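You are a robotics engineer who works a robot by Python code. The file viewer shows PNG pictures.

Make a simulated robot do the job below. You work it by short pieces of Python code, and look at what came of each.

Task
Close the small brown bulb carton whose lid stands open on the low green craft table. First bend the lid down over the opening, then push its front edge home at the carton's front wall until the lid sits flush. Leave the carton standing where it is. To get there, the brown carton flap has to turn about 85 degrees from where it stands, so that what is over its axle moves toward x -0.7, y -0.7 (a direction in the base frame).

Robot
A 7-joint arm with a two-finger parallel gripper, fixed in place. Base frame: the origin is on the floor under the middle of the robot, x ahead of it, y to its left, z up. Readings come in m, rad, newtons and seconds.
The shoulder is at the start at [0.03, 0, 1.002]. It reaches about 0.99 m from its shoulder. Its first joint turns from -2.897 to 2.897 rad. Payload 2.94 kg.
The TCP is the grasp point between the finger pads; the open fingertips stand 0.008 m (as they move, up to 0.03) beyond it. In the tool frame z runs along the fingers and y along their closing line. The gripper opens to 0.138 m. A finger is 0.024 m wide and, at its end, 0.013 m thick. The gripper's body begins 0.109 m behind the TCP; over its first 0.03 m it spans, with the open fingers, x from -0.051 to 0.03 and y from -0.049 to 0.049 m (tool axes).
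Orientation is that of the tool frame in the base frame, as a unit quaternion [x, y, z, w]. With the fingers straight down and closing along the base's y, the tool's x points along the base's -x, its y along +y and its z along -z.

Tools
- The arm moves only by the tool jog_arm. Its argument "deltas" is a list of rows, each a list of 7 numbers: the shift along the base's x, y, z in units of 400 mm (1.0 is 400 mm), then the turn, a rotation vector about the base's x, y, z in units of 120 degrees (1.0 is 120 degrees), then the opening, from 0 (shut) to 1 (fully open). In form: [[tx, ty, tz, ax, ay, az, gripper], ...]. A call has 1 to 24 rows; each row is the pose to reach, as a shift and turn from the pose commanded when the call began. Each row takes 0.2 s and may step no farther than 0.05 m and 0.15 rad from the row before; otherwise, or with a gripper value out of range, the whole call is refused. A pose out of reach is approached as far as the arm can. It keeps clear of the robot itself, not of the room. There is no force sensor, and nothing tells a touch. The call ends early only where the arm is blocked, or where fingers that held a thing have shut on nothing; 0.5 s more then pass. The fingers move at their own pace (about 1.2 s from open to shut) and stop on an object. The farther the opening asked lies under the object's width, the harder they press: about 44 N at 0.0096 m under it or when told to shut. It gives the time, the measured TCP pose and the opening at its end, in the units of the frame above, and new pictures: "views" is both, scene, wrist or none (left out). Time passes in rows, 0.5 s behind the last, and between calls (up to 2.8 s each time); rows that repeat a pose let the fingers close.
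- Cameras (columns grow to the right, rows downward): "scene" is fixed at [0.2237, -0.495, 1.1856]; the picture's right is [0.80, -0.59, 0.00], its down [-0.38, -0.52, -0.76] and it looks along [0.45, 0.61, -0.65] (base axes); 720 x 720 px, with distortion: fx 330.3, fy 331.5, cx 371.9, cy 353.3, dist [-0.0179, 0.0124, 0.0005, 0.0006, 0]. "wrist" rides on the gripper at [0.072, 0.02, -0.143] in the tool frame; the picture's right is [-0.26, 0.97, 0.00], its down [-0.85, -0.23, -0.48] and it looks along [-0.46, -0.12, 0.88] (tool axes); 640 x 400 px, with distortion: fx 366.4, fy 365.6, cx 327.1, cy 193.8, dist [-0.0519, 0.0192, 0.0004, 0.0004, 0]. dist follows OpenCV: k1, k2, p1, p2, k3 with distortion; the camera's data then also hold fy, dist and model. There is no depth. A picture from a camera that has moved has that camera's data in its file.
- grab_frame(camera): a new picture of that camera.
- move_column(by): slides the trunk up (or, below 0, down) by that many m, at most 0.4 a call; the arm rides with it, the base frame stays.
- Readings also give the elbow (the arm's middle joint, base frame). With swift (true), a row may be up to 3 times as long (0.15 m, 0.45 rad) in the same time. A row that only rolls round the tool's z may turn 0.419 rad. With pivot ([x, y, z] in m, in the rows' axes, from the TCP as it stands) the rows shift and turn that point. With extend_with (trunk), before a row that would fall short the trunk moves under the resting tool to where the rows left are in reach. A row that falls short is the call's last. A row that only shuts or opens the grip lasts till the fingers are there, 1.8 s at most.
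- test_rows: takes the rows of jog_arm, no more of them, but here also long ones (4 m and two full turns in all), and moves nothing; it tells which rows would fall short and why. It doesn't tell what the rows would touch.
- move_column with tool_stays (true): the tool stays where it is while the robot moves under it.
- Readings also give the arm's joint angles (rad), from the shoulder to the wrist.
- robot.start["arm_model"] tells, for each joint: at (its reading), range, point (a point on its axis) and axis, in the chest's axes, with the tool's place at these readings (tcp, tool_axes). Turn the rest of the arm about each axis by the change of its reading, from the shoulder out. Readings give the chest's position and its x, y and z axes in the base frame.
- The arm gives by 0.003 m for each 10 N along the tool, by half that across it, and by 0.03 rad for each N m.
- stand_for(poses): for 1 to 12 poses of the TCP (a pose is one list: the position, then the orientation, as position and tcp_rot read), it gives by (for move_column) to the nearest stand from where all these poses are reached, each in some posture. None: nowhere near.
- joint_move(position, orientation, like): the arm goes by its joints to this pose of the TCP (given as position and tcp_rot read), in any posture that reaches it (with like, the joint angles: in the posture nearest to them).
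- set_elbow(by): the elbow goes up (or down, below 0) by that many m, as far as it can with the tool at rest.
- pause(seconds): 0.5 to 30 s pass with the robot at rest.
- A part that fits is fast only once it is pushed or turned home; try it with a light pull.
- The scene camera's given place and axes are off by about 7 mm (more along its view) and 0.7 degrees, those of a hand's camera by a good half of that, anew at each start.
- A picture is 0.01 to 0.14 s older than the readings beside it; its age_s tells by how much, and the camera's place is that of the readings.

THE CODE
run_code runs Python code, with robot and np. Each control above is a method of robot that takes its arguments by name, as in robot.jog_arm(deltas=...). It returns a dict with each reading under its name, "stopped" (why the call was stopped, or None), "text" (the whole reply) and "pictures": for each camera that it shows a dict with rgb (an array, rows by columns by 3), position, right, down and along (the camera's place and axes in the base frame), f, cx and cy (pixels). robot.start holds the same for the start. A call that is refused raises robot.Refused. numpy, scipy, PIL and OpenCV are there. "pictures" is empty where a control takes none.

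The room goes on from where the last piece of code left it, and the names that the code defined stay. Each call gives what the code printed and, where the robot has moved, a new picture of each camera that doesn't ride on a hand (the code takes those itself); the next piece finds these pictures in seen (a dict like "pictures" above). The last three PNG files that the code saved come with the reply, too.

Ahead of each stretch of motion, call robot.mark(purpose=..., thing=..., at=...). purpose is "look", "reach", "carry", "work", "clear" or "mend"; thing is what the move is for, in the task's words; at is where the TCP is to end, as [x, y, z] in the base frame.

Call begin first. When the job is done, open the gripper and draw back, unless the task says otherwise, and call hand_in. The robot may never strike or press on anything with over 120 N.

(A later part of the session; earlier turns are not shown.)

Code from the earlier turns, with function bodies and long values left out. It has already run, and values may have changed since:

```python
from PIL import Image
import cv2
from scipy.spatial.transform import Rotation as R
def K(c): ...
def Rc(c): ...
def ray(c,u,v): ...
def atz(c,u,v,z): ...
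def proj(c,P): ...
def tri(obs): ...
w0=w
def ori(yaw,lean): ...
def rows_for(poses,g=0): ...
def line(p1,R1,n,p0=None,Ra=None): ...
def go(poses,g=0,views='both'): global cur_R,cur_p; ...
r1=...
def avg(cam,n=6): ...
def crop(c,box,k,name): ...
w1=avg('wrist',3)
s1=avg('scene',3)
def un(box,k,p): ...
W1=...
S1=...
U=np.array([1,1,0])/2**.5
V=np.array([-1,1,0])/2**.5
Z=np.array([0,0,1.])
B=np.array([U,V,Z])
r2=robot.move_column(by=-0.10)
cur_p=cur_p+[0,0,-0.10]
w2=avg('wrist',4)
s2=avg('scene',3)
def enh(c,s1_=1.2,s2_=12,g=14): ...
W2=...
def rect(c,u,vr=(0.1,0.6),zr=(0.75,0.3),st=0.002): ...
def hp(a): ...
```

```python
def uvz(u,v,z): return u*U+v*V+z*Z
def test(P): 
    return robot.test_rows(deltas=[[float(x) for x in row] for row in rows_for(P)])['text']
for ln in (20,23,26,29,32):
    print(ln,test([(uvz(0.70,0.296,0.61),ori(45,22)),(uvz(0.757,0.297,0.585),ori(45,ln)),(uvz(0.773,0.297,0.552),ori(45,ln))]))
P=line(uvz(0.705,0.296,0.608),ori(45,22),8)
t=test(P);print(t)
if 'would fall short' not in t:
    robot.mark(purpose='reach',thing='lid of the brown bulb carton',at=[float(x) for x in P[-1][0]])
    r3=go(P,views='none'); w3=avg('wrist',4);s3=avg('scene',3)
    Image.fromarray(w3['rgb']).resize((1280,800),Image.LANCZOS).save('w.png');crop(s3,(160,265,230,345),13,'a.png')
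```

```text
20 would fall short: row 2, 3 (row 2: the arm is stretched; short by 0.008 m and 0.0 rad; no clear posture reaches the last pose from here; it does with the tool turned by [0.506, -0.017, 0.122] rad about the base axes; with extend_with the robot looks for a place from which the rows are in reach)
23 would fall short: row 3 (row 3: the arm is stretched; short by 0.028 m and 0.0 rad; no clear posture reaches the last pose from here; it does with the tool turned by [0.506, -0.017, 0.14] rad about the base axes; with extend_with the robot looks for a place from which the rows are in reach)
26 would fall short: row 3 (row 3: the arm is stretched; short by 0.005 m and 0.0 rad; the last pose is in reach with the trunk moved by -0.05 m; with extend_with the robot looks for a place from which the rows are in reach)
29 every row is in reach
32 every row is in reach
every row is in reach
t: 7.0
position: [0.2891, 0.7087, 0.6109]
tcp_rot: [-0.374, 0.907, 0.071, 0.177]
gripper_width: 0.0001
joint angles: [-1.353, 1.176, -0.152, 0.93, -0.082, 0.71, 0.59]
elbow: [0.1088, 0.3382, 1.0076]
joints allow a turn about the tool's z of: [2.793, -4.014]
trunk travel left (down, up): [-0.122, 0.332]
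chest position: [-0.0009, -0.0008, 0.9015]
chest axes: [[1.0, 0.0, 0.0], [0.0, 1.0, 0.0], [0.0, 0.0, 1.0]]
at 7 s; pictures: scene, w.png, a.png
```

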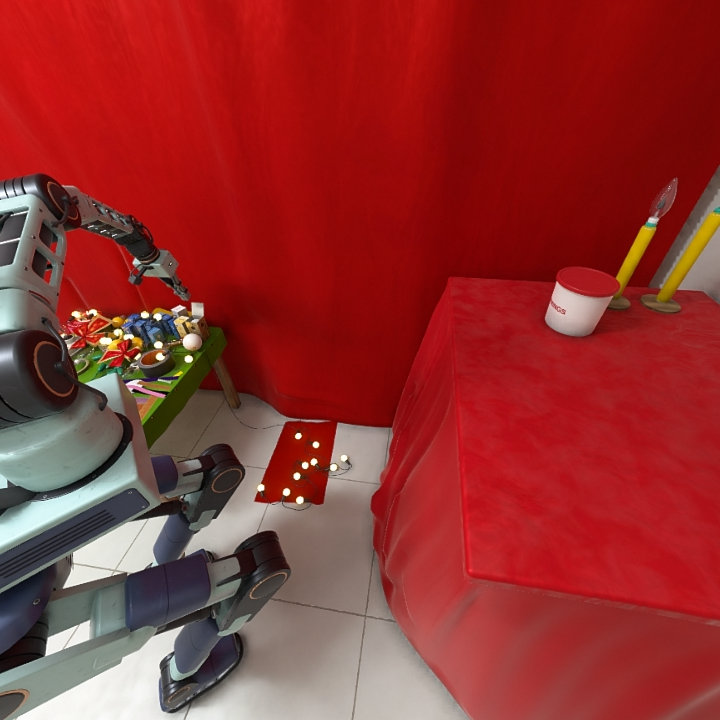

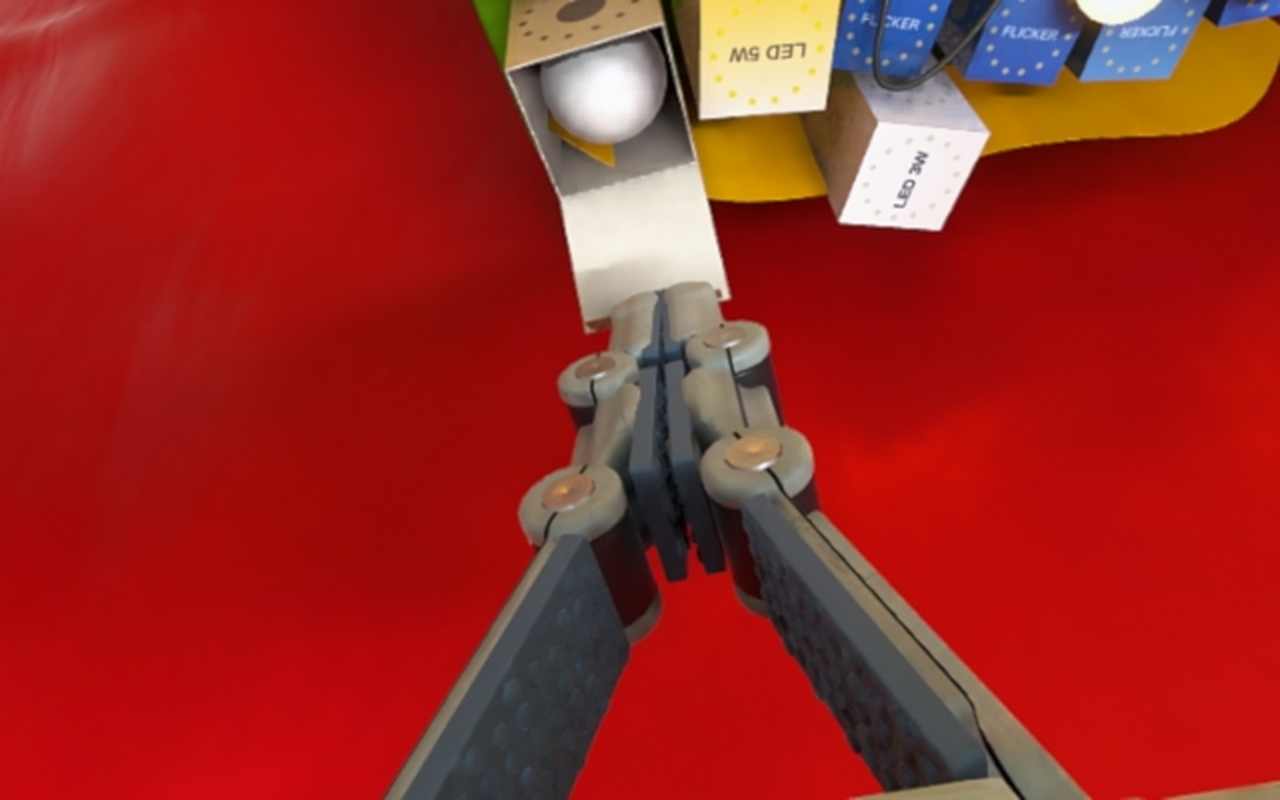

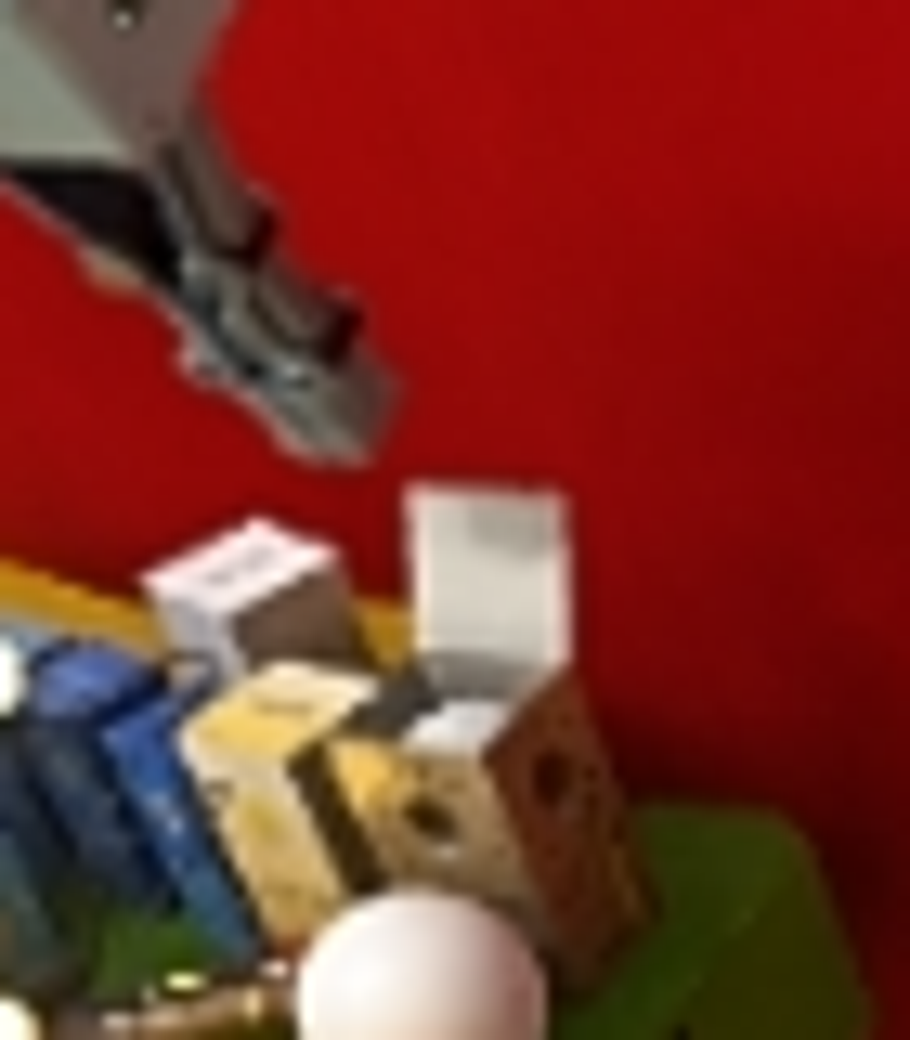

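```python
crop(w3,(240,0,420,200),6,'w.png');crop(w3,(340,0,520,130),6,'e.png');crop(w0,(0,0,640,400),2,'a.png')
```

```text
at 7 s; pictures: w.png, e.png, a.png
```

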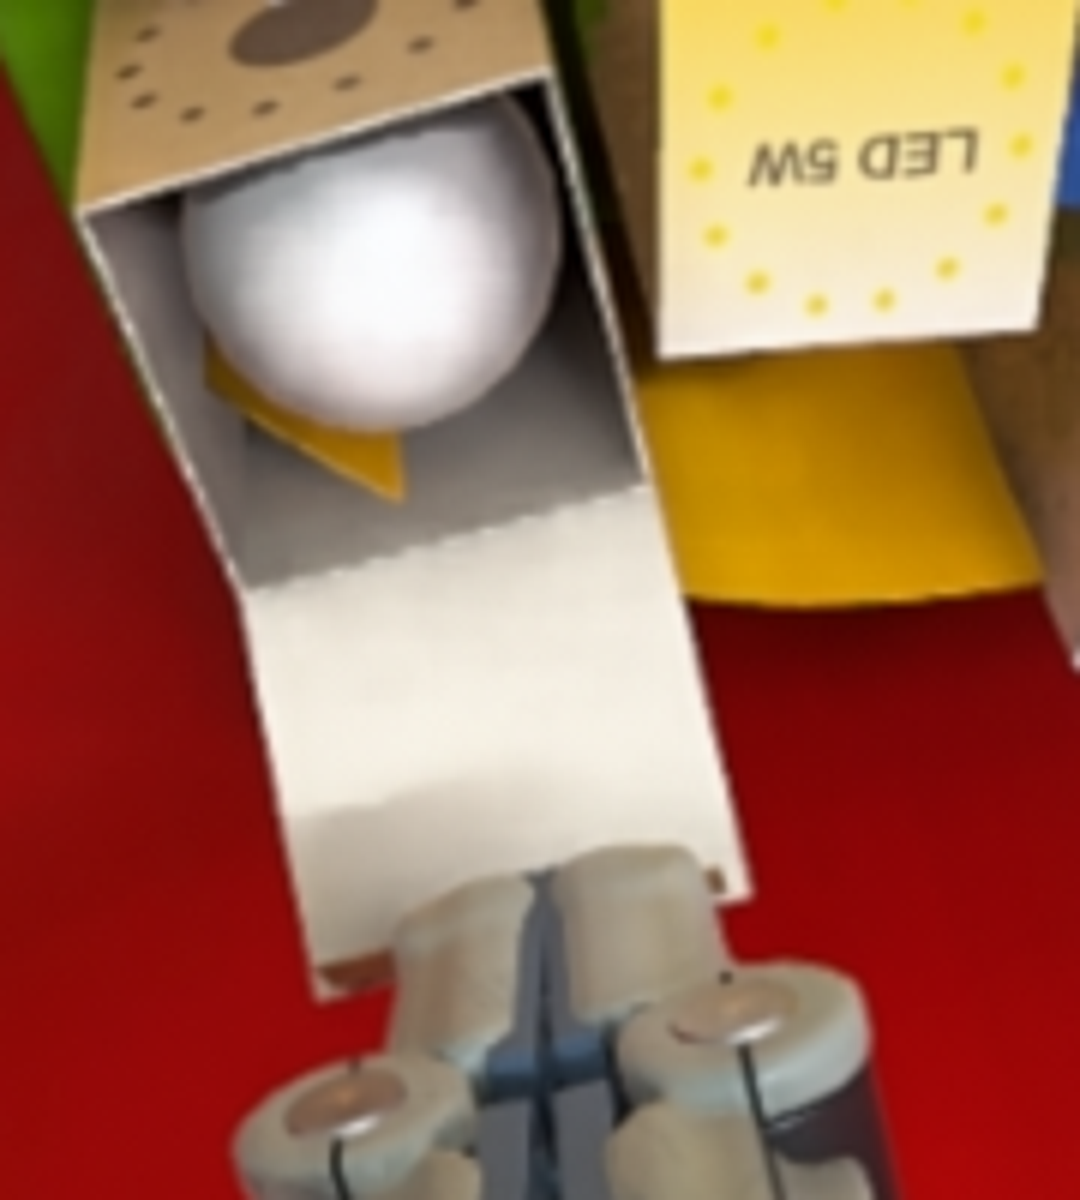

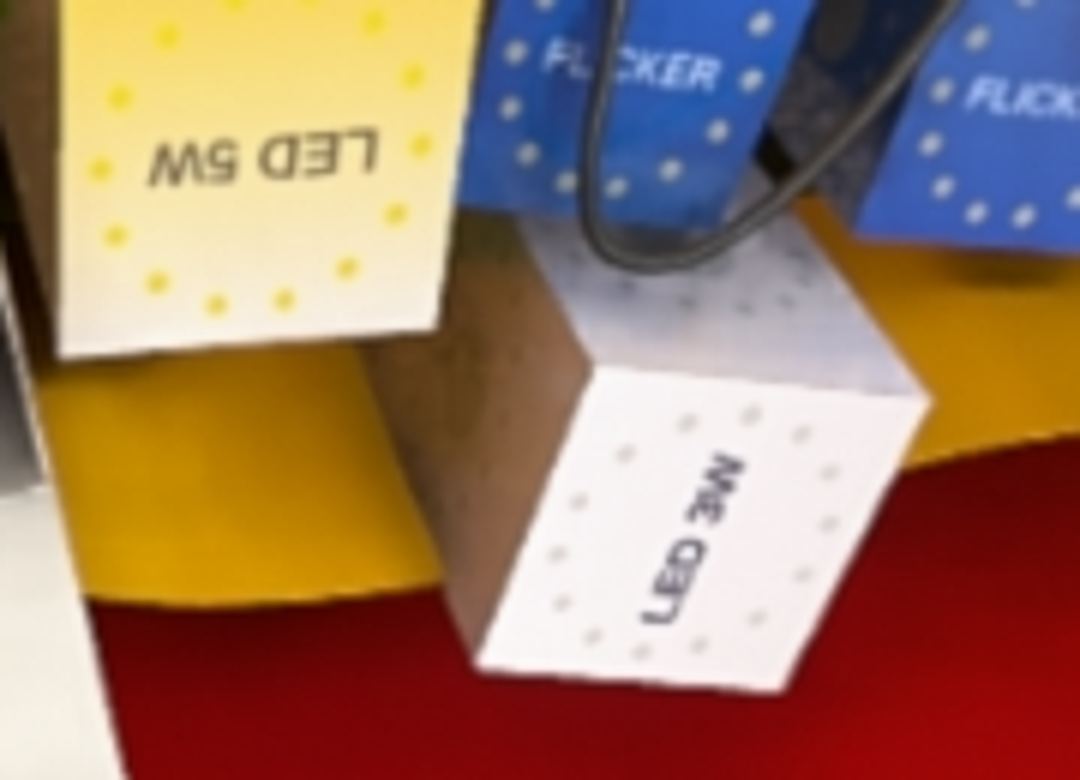

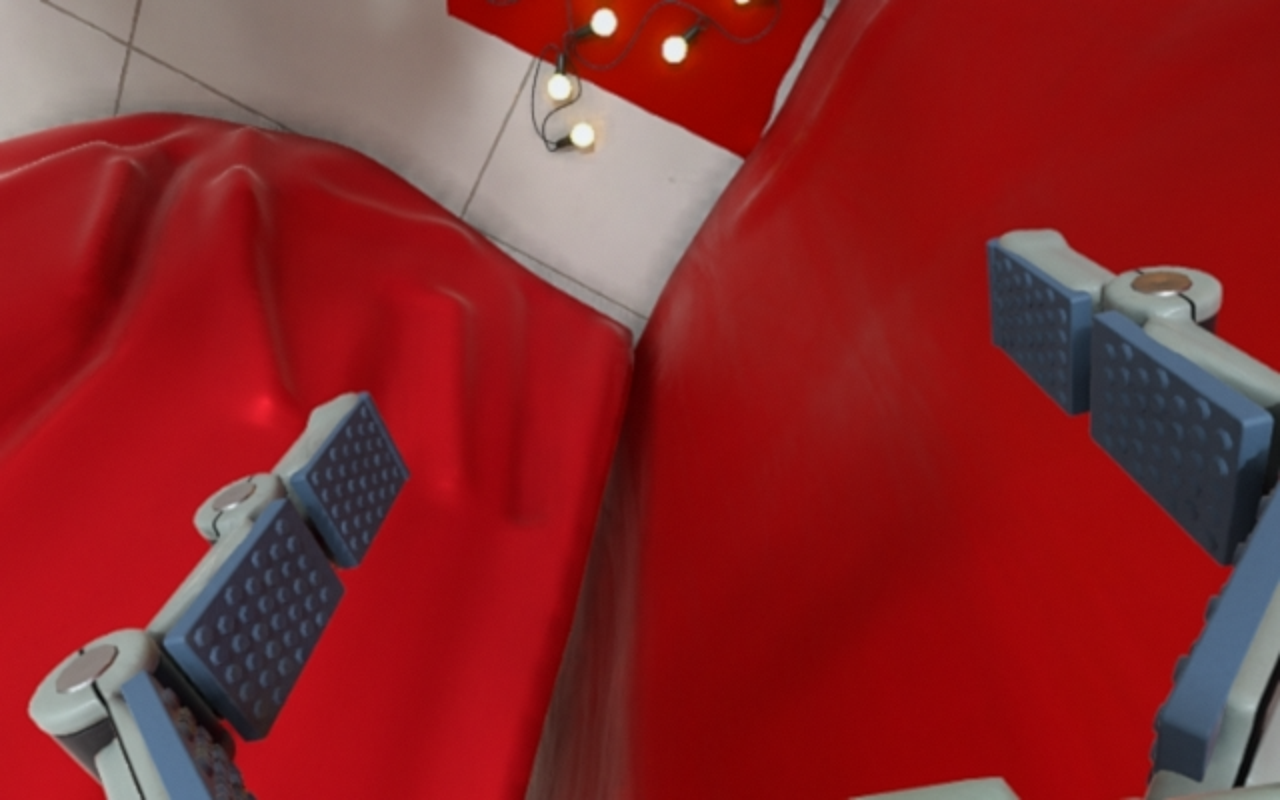

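```python
from scipy.optimize import least_squares
W3={n:un((240,0),6,p) for n,p in dict(FR=(76,210),FL=(550,68),HR=(241,595),HL=(650,482),TR=(316,1003),TL=(754,896)).items()}
for n in W1:
    a,e=tri([(w1,*W1[n]),(w2,*W2[n]),(w3,*W3[n])]);print(n,B@a,e)
h=lambda p:un((0,0),2,p)
def blob(c,u,v,r):
    a=c['rgb'].astype(float).min(2);y,x=np.mgrid[:a.shape[0],:a.shape[1]]
    m=np.clip(a-190,0,30)*((x-u)**2+(y-v)**2<r*r);return ((m*x).sum()/m.sum(),(m*y).sum()/m.sum())
O={n:{'w1':W1[n],'w2':W2[n],'w3':W3[n],'s':S1[n]} for n in W1}
for n,a,b,c,d in [('A',(1057,234),(1179,360),(593,365),(228,618)),('B',(1127,240),(1264,366),(933,398),(143,578)),('C',(1091,305),(1207,436),(783,693),(258,518)),('D',(1025,299),(1128,431),(474,668),(340,553))]:
    O[n]={'w1':h(a),'w2':h(b),'w3':un((340,0),6,c),'s':un((160,265),13,d)}
O['Y1']={'w1':un((385,45),7,(607,492)),'w2':un((400,110),6,(691,397)),'w3':un((340,0),6,(59,359))}
O['Y2']={'w1':un((385,45),7,(878,478)),'w2':h((1127,347)),'w3':un((340,0),6,(436,328))}
O['tip']={'w1':un((385,45),7,(384,597)),'w2':un((400,110),6,(441,494)),'w3':un((240,0),6,(403,503))}
O['ball']={'w1':h((838,69)),'w2':h((898,146)),'s':un((130,270),8,(499,576))}
O['b1']={'w0':blob(w0,291,67,9),'s':blob(s1,345,458,5)}
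O['b2']={'w0':blob(w0,280,43,9),'s':blob(s1,334,467,5)}
O['b3']={'w0':blob(w0,302,11,9),'s':blob(s1,314,462,4.5)}
O['b4']={'w0':blob(w0,337,24,9),'s':blob(s1,316,445,5),'w2':h((247,11))}
O['b5']={'w2':blob(w2,177,9,11),'s':blob(s1,298,436,5)}
O['spot']={'w0':h((672,180)),'w1':un((0,0),1.6,(180.5,69.5)),'w2':un((0,0),1.6,(147,97))}
cams={'w0':w0,'w1':w1,'w2':w2,'w3':w3}
reads={'w0':robot.start,'w1':r1,'w2':r2,'w3':r3}
Rt=R.from_quat(r3['tcp_rot']);mp=np.mean([R.from_quat(reads[k]['tcp_rot']).inv().apply(cams[k]['position']-reads[k]['position']) for k in cams],0)
mR=R.from_matrix([R.from_quat(reads[k]['tcp_rot']).inv().as_matrix()@Rc(cams[k]).T for k in cams]).mean()
def mk(c,p,Rm):
    d=dict(c);M=Rm.as_matrix();d.update(position=p,right=M[:,0],down=M[:,1],along=M[:,2]);return d
def unpack(x):
    ks=list(cams);p=mp+x[0:3];Rm=R.from_rotvec(x[3:6])*mR
    cs={'tool':mk(w1,p,Rm),'s':mk(s1,s1['position']+x[6:9],R.from_rotvec(x[9:12])*R.from_matrix(Rc(s1).T))};T={}
    for i,k in enumerate(ks):
        e=x[14+6*i:20+6*i];Rk=R.from_matrix(Rc(cams[k]).T)*mR.inv();pk=cams[k]['position']-Rk.apply(mp)+e[:3];Rk=R.from_rotvec(e[3:])*Rk
        T[k]=(pk,Rk);cs[k]=mk(cams[k],pk+Rk.apply(p),Rk*Rm)
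    return cs,T,dict(zip(O,x[14+6*len(ks):].reshape(-1,3)))
def res(x):
    cs,T,Pn=unpack(x);L,hw=x[12:14]
    r=[x[0:3]/.003,x[3:6]/.005,x[6:9]/.007,x[9:12]/.01,[(L-.028)/.004,(hw-.0115)/.001]]
    for i in range(len(cams)): r+=[x[14+6*i:17+6*i]/.001,x[17+6*i:20+6*i]/.003]
    for n in O:
        for k,p in O[n].items(): r.append((proj(cs[k],Pn[n])[0]-p)/.5)
    for q,p in [((hw,-.069,.008),(366,392)),((-hw,-.069,.008),(410,473)),((hw,.069,.008),(987,242)),((-hw,.069,.008),(992,343)),((hw,0,L),(660,290))]:
        r.append((proj(cs['tool'],q)[0]-h(p))/1.2)
    for k,q,p in [('w1',(.012,-.012,L),(372,392)),('w1',(-.012,-.012,L),(422,320)),('w1',(.012,.012,L),(283,382)),('w3',(.012,-.012,L),(368,465)),('w3',(-.012,-.012,L),(402,392)),('w3',(.012,.012,L),(283,455))]:
        r.append((proj(cs['s'],T[k][0]+T[k][1].apply(q))[0]-un((160,265),13,p))/.7)
    r.append([(Pn['spot'][2])/.003]);zs=np.array([Pn[n][2] for n in('FR','FL','HR','HL')]);r.append((zs-zs.mean())/.0007)
    return np.concatenate(r)
x0=np.concatenate([np.zeros(12),[.028,.0115],np.zeros(6*len(cams))]+[tri([({**cams,'s':s1}[k],*p) for k,p in O[n].items()])[0] for n in O])
sol=least_squares(res,x0,x_scale=.001,loss='soft_l1',f_scale=2);x=sol.x;sd=np.sqrt(np.diag(np.linalg.inv(sol.jac.T@sol.jac)))
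cs,T,Pn=unpack(x);print(sol.cost,len(sol.fun),np.abs(sol.fun).max());print(x[:14],sd[:14]);print(x[14:38].reshape(-1,6))
for i,n in enumerate(O): print(n,B@Pn[n],sd[38+3*i:41+3*i])
print(np.round(sol.fun[-27:],1))
for k in T: print(k,B@T[k][0])
```

```text
FR [0.6744 0.2698 0.5128] [array([-0.4, -0.4]), array([ 0.9, -1. ]), array([-0.1,  2.1])]
FL [0.6745 0.3159 0.5131] [array([-0.4, -0.5]), array([ 1., -1.]), array([-0.2,  2.2])]
HR [0.7209 0.2697 0.5122] [array([-0.5, -0.7]), array([ 0.8, -1. ]), array([0.1, 2.4])]
HL [0.7199 0.3156 0.5132] [array([-0.3, -0.2]), array([ 0.7, -1.3]), array([-0.3,  2.1])]
TR [0.7446 0.269  0.553 ] [array([-0.5, -0.5]), array([ 0.5, -1.4]), array([0.1, 2.6])]
TL [0.7451 0.3162 0.5526] [array([-0.3, -0.5]), array([ 0.4, -1.2]), array([0. , 2.2])]
13.590488052946409 197 2.181378901535285
[-0.0004 -0.0026  0.0065  0.0069 -0.0006 -0.0033  0.0017  0.0033 -0.0042
  0.0042  0.0089 -0.0025  0.0259  0.0117] [0.0006 0.0008 0.0006 0.0035 0.0035 0.003  0.0051 0.0056 0.0052 0.0041
 0.004  0.0036 0.0014 0.0003]
[[ 0.0002 -0.     -0.     -0.0002 -0.0011  0.0003]
 [-0.0003 -0.0004  0.0005  0.0007  0.0005  0.0001]
 [-0.0002  0.0005 -0.0003 -0.0014  0.0008 -0.0001]
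 [ 0.0003 -0.0001 -0.     -0.0007 -0.0015 -0.0004]]
FR [0.6769 0.2656 0.506 ] [0.001  0.0011 0.0017]
FL [0.677  0.3118 0.5059] [0.0009 0.0012 0.0017]
HR [0.723  0.2655 0.5059] [0.0012 0.0012 0.0017]
HL [0.7225 0.3116 0.506 ] [0.0011 0.0014 0.0017]
TR [0.7466 0.2652 0.5468] [0.0012 0.0013 0.0015]
TL [0.7467 0.3123 0.5464] [0.0012 0.0016 0.0017]
A [0.7204 0.3671 0.514 ] [0.0011 0.0019 0.0021]
B [0.7344 0.4023 0.514 ] [0.0011 0.0024 0.0023]
C [0.7701 0.3885 0.514 ] [0.0013 0.0025 0.0023]
D [0.7548 0.3529 0.5147] [0.0012 0.002  0.0021]
Y1 [0.711  0.3155 0.5019] [0.0011 0.0015 0.002 ]
Y2 [0.7196 0.3543 0.5016] [0.0011 0.0018 0.0021]
tip [0.7228 0.2845 0.4969] [0.0012 0.0014 0.0019]
ball [0.6386 0.2838 0.4463] [0.0011 0.0017 0.0031]
b1 [ 0.5207 -0.2742  0.0091] [0.0032 0.0028 0.0059]
b2 [ 0.4745 -0.2426  0.0073] [0.0031 0.0027 0.0057]
b3 [ 0.4865 -0.1604  0.0085] [0.0029 0.0026 0.0057]
b4 [ 0.5647 -0.1462  0.0097] [0.0029 0.0025 0.0039]
b5 [ 0.5971 -0.0603  0.0075] [0.003  0.0024 0.0046]
spot [ 0.6348 -0.269  -0.0012] [0.0032 0.0028 0.0028]
[ 0.5 -0.1 -0.2  0.2 -0.2 -0.2  0.  -0.3 -0.   0.   0.5 -0.2  0.3  0.1
 -0.   0.1  0.1 -0.5  0.2 -0.3  0.6 -0.1 -0.4  0.1 -0.1 -0.1  0.1]
w0 [ 0.5647 -0.1697  0.7305]
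w1 [0.6017 0.1909 0.7021]
w2 [0.6017 0.191  0.6023]
w3 [0.7052 0.2969 0.6101]
at 7 s; pictures: none, as the robot has not moved
```

```python
from scipy.interpolate import CubicSpline
H=np.array([0.7228,0.506]);vc=0.2887;rl=0.047;Lf=0.0265
off=T['w3'][0]-cur_p;print(B@off)
def ax(l): a=np.radians(l);return np.array([np.sin(a),-np.cos(a)]),np.array([-np.cos(a),-np.sin(a)])
def poseK(Kp,l,v=vc):
    zt,xt=ax(l);t=Kp-Lf*zt-0.012*xt
    return uvz(t[0],v,t[1])-off,ori(45,l)
def lean(th): return np.interp(th,[0,25,130],[15,15,26])
def Kof(th):
    a=np.radians(th);e=np.array([-np.cos(a),np.sin(a)]);n=np.array([np.sin(a),np.cos(a)]);l=lean(th);zt,xt=ax(l)
    if th>90-l: return H+rl*e+np.interp(th,[70,95,130],[0.0075,0.009,0.014])*zt+0.0005*n
    return H+np.interp(th,[20,70],[0.0405,0.0395])*e+0.0005*n
zt,xt=ax(22);p=B@T['w3'][0];K0=p[[0,2]]+Lf*zt+.012*xt
way=np.array([K0,[0.730,0.577],[0.749,0.563],[0.7565,0.546],Kof(130)]);print(way)
d=np.r_[0,np.cumsum(np.linalg.norm(np.diff(way,axis=0),axis=1))];sp=CubicSpline(d/d[-1],way)
P=[]
for i in range(1,11):
    t=i/10;t=t*t*(3-2*t);k=min(1,t/.6)
    P.append(poseK(sp(t),22+4*k,p[1]+(vc-p[1])*k))
t=test(P+[poseK(Kof(a),lean(a)) for a in range(120,-1,-10)]);print(t)
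if 'would fall short' not in t:
    robot.mark(purpose='reach',thing='lid of the brown bulb carton',at=[float(x) for x in P[-1][0]+off])
    r4=go(P,views='none'); w4=avg('wrist',3);s4=avg('scene',3)
    print(B@r4['position'],B@(cur_p+off))
    crop(w4,(0,0,640,400),2,'w.png');crop(s4,(160,265,230,345),13,'a.png')
```

```text
[0.0002 0.0009 0.0021]
[[0.704  0.5811]
 [0.73   0.577 ]
 [0.749  0.563 ]
 [0.7565 0.546 ]
 [0.7595 0.5291]]
every row is in reach
t: 9.3
position: [0.3314, 0.7407, 0.5571]
tcp_rot: [-0.374, 0.899, 0.086, 0.209]
gripper_width: 0.0001
joint angles: [-1.299, 1.422, -0.162, 0.6, -0.094, 0.724, 0.578]
elbow: [0.1348, 0.3462, 0.9207]
joints allow a turn about the tool's z of: [2.618, -3.84]
trunk travel left (down, up): [-0.122, 0.332]
chest position: [-0.0009, -0.0008, 0.9015]
chest axes: [[1.0, 0.0, 0.0], [0.0, 1.0, -0.0001], [0.0, 0.0001, 1.0]]
[0.7581 0.2894 0.5571] [0.7587 0.2887 0.5582]
at 9 s; pictures: scene, w.png, a.png
```

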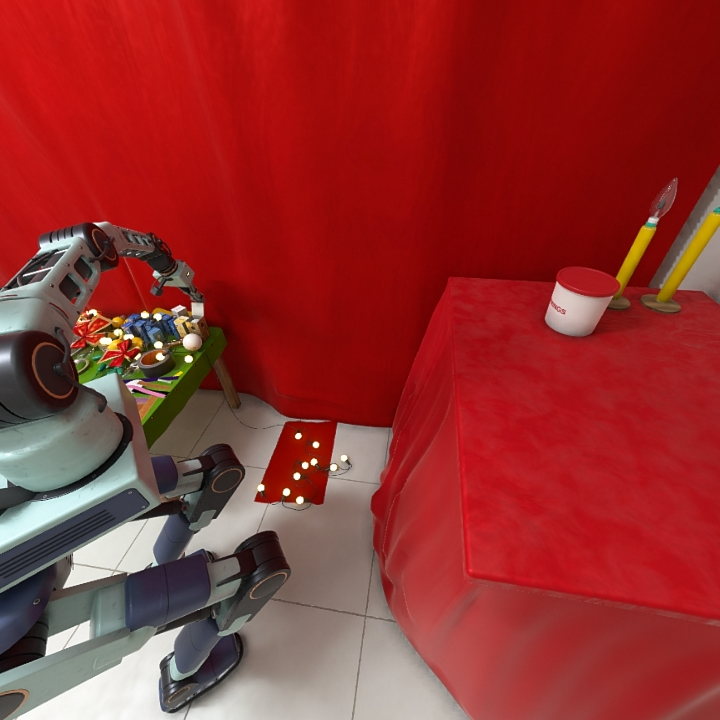

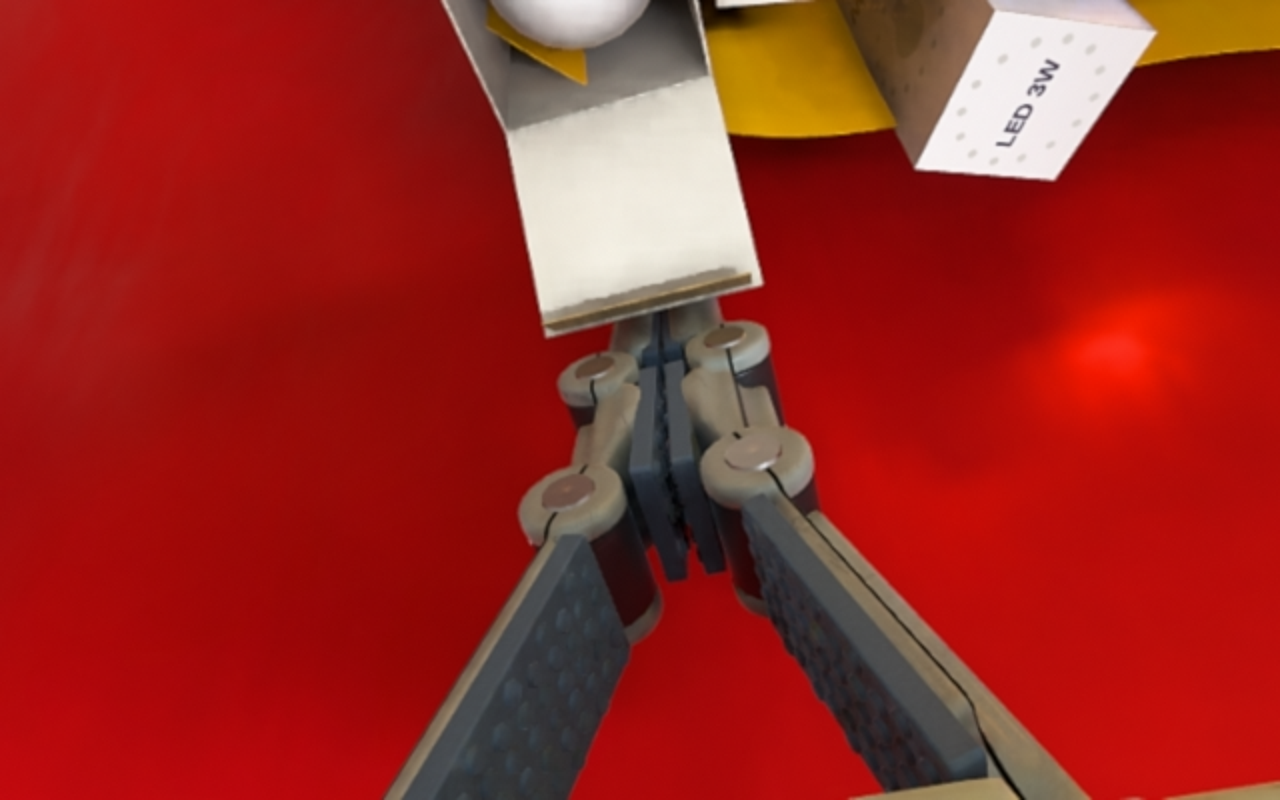

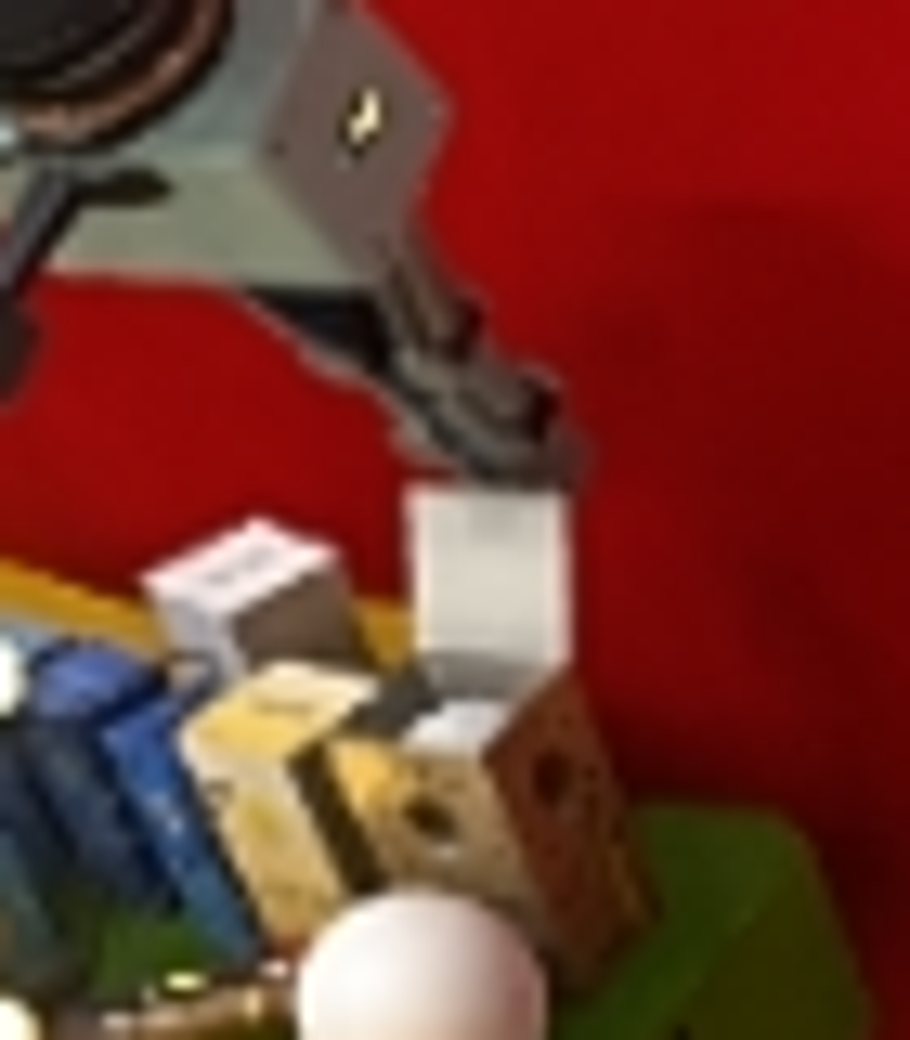

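```python
def corr(c):
    Rk=R.from_matrix(Rc(c).T)*mR.inv();pk=c['position']-Rk.apply(mp)
    return mk(c,pk+Rk.apply(cs['tool']['position']),Rk*R.from_matrix(Rc(cs['tool']).T))
def show(c,name='w.png',box=(160,0,520,260),k=4,angs=()):
    im=np.array(crop(c,box,k,name));cc=corr(c)
    pts=[(Pn[n],(0,255,0)) for n in('FR','FL','HR','HL','A','B','C','D','Y1','Y2')]
    for a in angs:
        for v in(0.2652,0.3123): pts.append((uvz(H[0]-rl*np.cos(np.radians(a)),v,H[1]+rl*np.sin(np.radians(a))),(0,200,255)))
    for p,col in pts:
        q=(proj(cc,p)[0]+.5-box[:2])*k;cv2.circle(im,(int(q[0]),int(q[1])),4,col,1)
    Image.fromarray(im).save(name)
P=[poseK(Kof(a),lean(a)) for a in (127,122,116,110,104,99,96)]
robot.mark(purpose='work',thing='lid of the brown bulb carton',at=[float(x) for x in P[-1][0]+off])
r5=go(P,views='none'); w5=avg('wrist',3);s5=avg('scene',3)
print(B@r5['position'],B@(cur_p+off))
show(w5,angs=(96,));crop(s5,(160,265,230,345),13,'a.png')
```

```text
t: 11.0
position: [0.3148, 0.7232, 0.5737]
tcp_rot: [-0.376, 0.906, 0.074, 0.18]
gripper_width: 0.0001
joint angles: [-1.306, 1.326, -0.138, 0.728, -0.082, 0.745, 0.56]
elbow: [0.1254, 0.3438, 0.9562]
joints allow a turn about the tool's z of: [2.793, -3.84]
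trunk travel left (down, up): [-0.122, 0.332]
chest position: [-0.0009, -0.0008, 0.9015]
chest axes: [[1.0, 0.0, -0.0001], [0.0, 1.0, -0.0001], [0.0001, 0.0001, 1.0]]
[0.734  0.2888 0.5737] [0.7327 0.2887 0.5733]
at 11 s; pictures: scene, w.png, a.png
```

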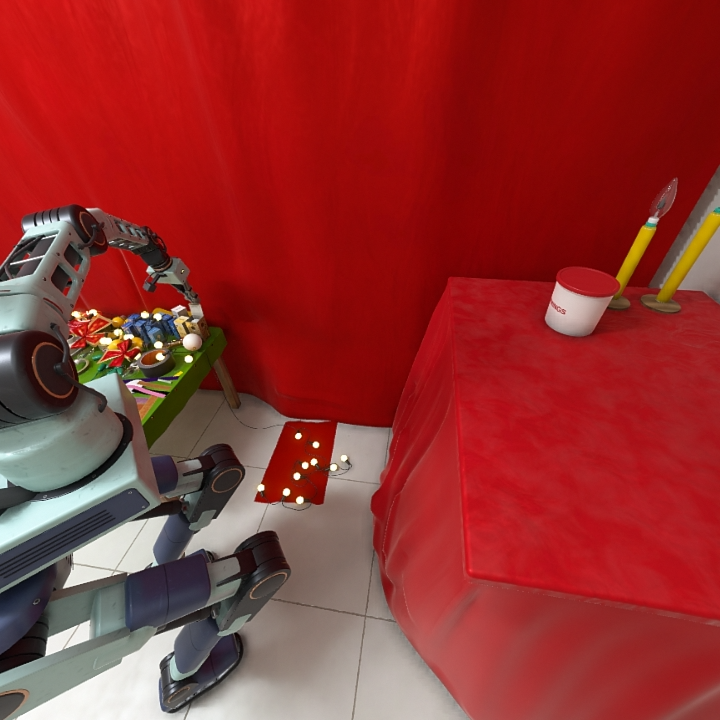

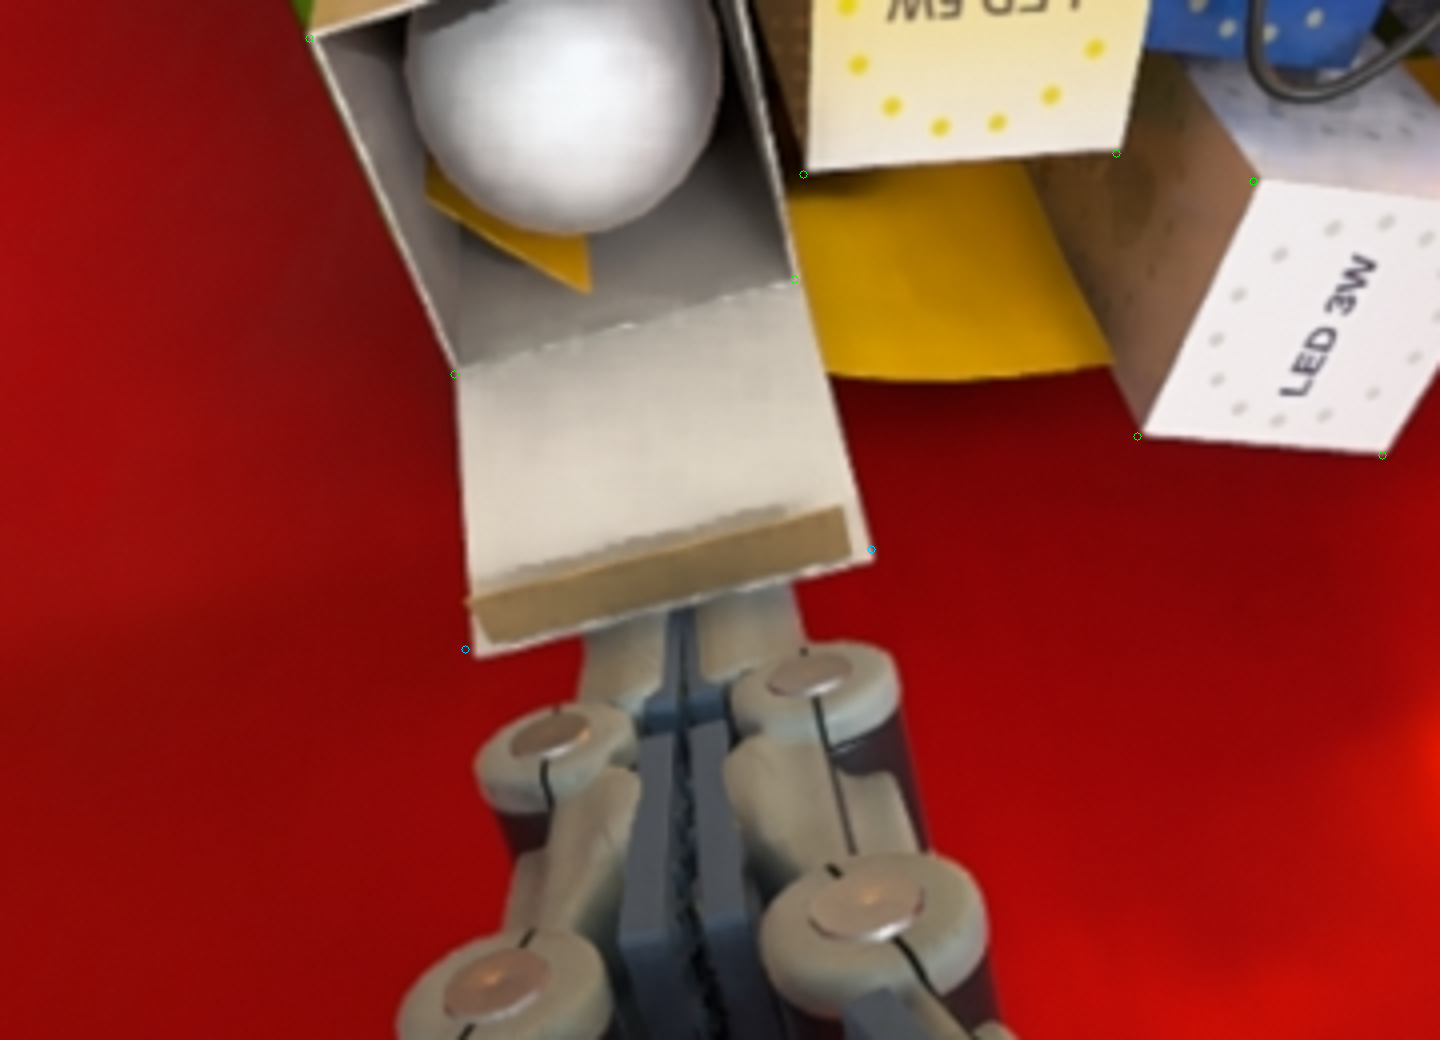

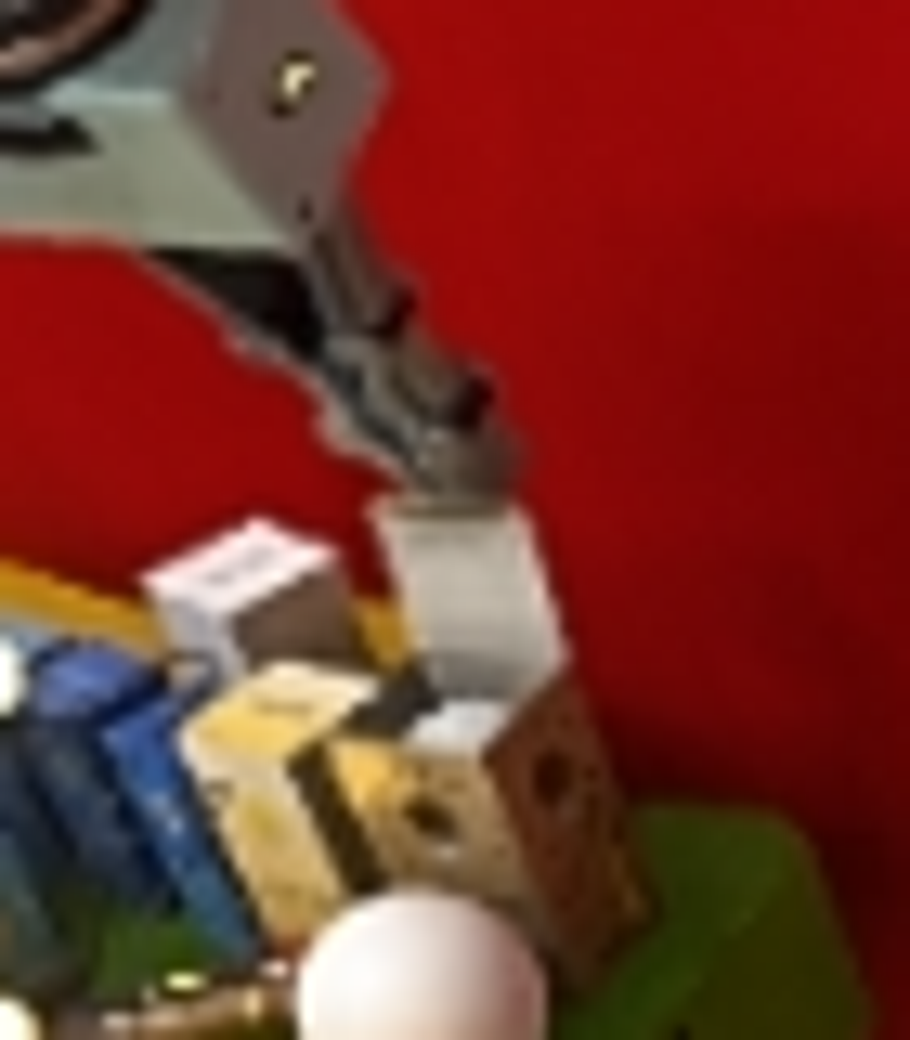

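```python
P=[poseK(Kof(a),lean(a)) for a in (92,85,77,69,61,53,45,37,30,24,20)]
print(np.array([B@(p+off) for p,_ in P]))
robot.mark(purpose='work',thing='lid of the brown bulb carton',at=[float(x) for x in P[-1][0]+off])
r6=go(P,views='none'); w6=avg('wrist',3);s6=avg('scene',3)
print(B@r6['position'],B@(cur_p+off))
show(w6,angs=(20,));crop(s6,(160,265,230,345),13,'a.png')
```

```text
[[0.7294 0.2887 0.5738]
 [0.7238 0.2887 0.5741]
 [0.7175 0.2887 0.5735]
 [0.7115 0.2887 0.5721]
 [0.7068 0.2887 0.5699]
 [0.7025 0.2887 0.567 ]
 [0.6985 0.2887 0.5635]
 [0.6951 0.2887 0.5594]
 [0.6926 0.2887 0.5553]
 [0.6908 0.2887 0.5516]
 [0.6896 0.2887 0.549 ]]
t: 13.6
position: [0.2838, 0.6922, 0.5485]
tcp_rot: [-0.38, 0.916, 0.052, 0.121]
gripper_width: 0.0001
joint angles: [-1.297, 1.306, -0.087, 0.813, -0.052, 0.791, 0.529]
elbow: [0.1292, 0.3448, 0.9629]
joints allow a turn about the tool's z of: [2.793, -3.84]
trunk travel left (down, up): [-0.122, 0.332]
chest position: [-0.0009, -0.0008, 0.9015]
chest axes: [[1.0, 0.0, -0.0001], [0.0, 1.0, -0.0001], [0.0001, 0.0001, 1.0]]
[0.6901 0.2888 0.5485] [0.6896 0.2887 0.549 ]
at 14 s; pictures: scene, w.png, a.png
```

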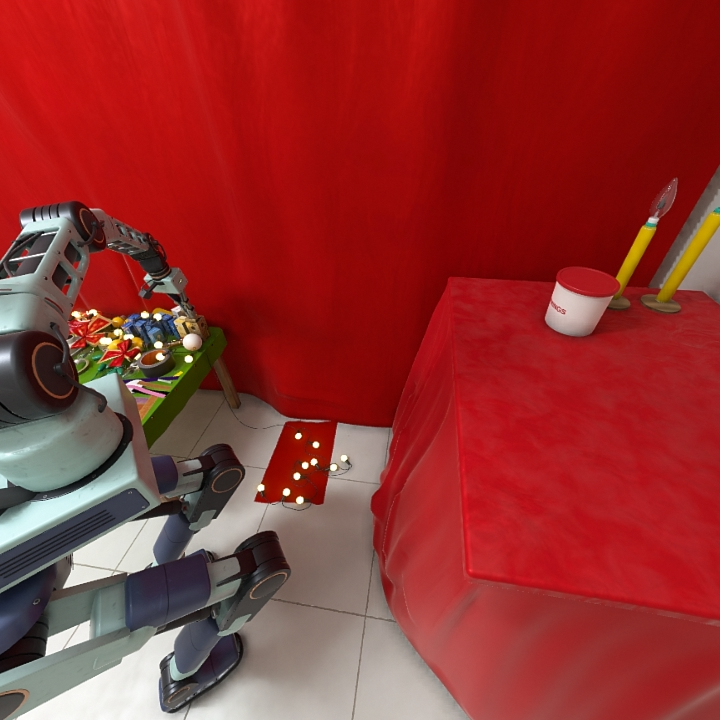

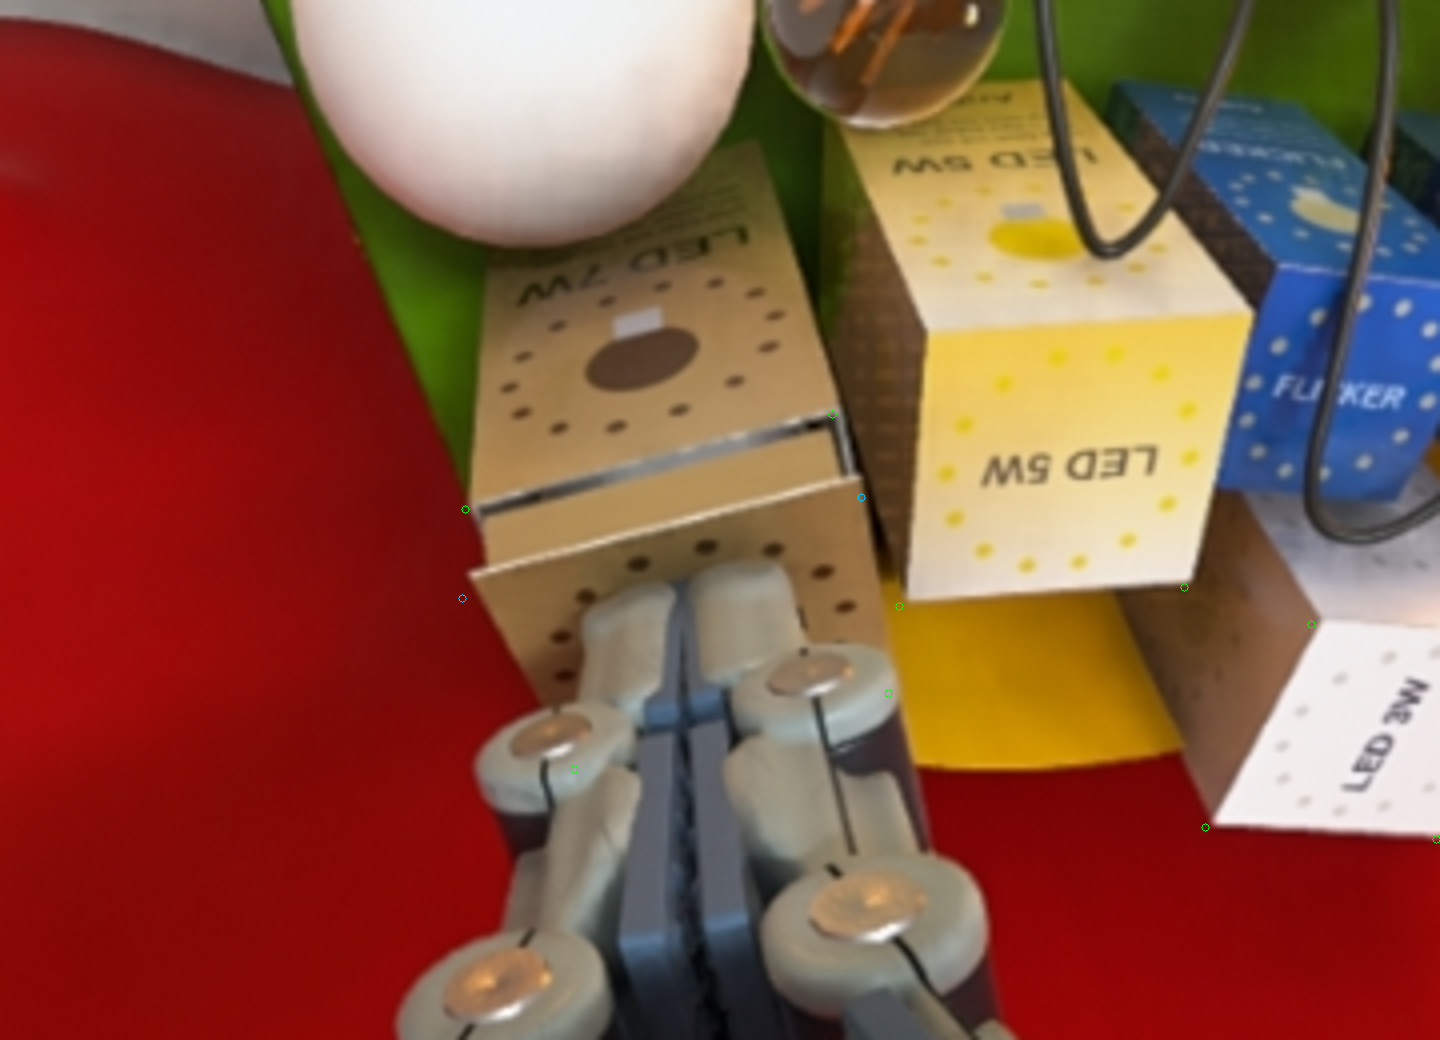

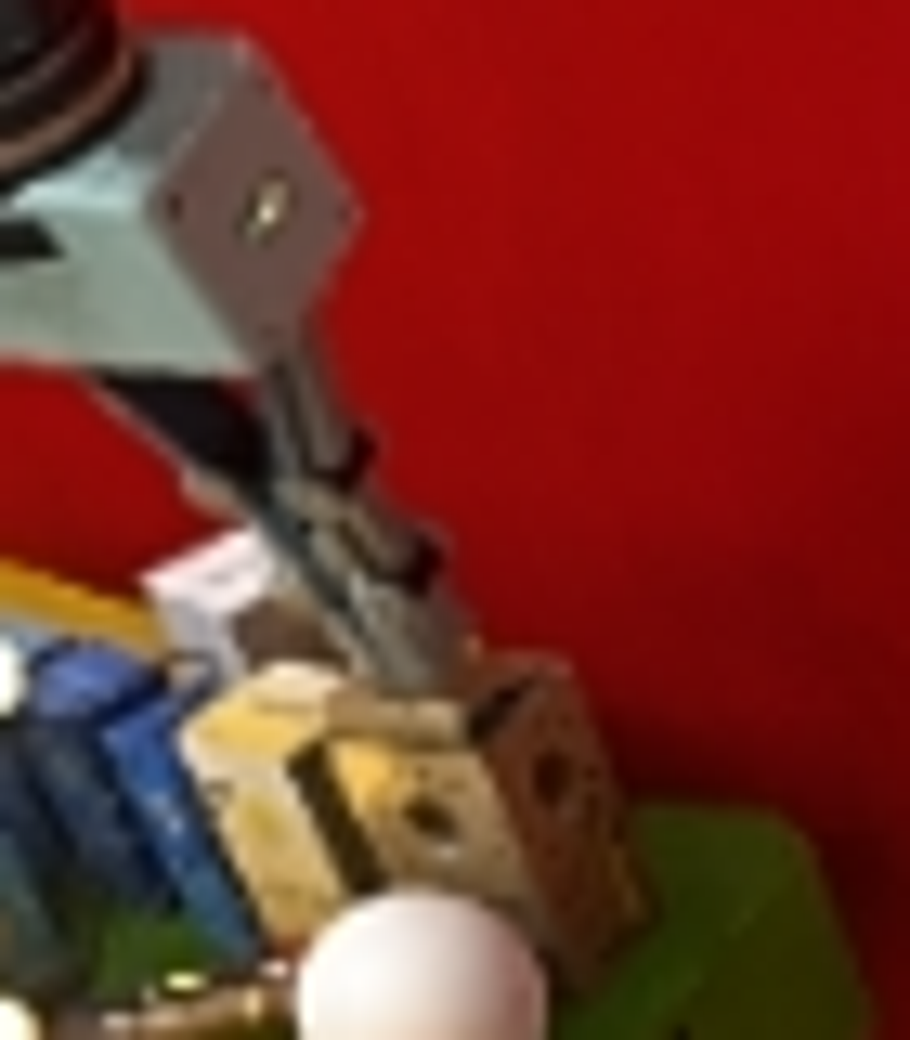

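```python
Ks=[(0.6830,0.5175),(0.6815,0.5140),(0.6808,0.5110),(0.6805,0.5087),(0.6805,0.5072)]
P=[poseK(np.array(k),15) for k in Ks]
robot.mark(purpose='work',thing="front edge of the brown bulb carton's lid",at=[float(x) for x in P[-1][0]+off])
r7=go(P,views='none'); w7=avg('wrist',3);s7=avg('scene',3)
print(B@r7['position'],B@(cur_p+off))
show(w7,box=(250,80,410,200),k=8);crop(s7,(160,265,230,345),13,'a.png')
```

```text
t: 14.9
position: [0.2819, 0.6885, 0.538]
tcp_rot: [-0.379, 0.916, 0.053, 0.122]
gripper_width: 0.0001
joint angles: [-1.302, 1.311, -0.091, 0.838, -0.054, 0.759, 0.538]
elbow: [0.1256, 0.3445, 0.963]
joints allow a turn about the tool's z of: [2.793, -3.84]
trunk travel left (down, up): [-0.122, 0.332]
chest position: [-0.001, -0.0011, 0.9016]
chest axes: [[1.0, 0.0, 0.0002], [0.0, 1.0, 0.0006], [-0.0002, -0.0006, 1.0]]
[0.6862 0.2875 0.538 ] [0.6852 0.2887 0.5359]
at 15 s; pictures: scene, w.png, a.png
```

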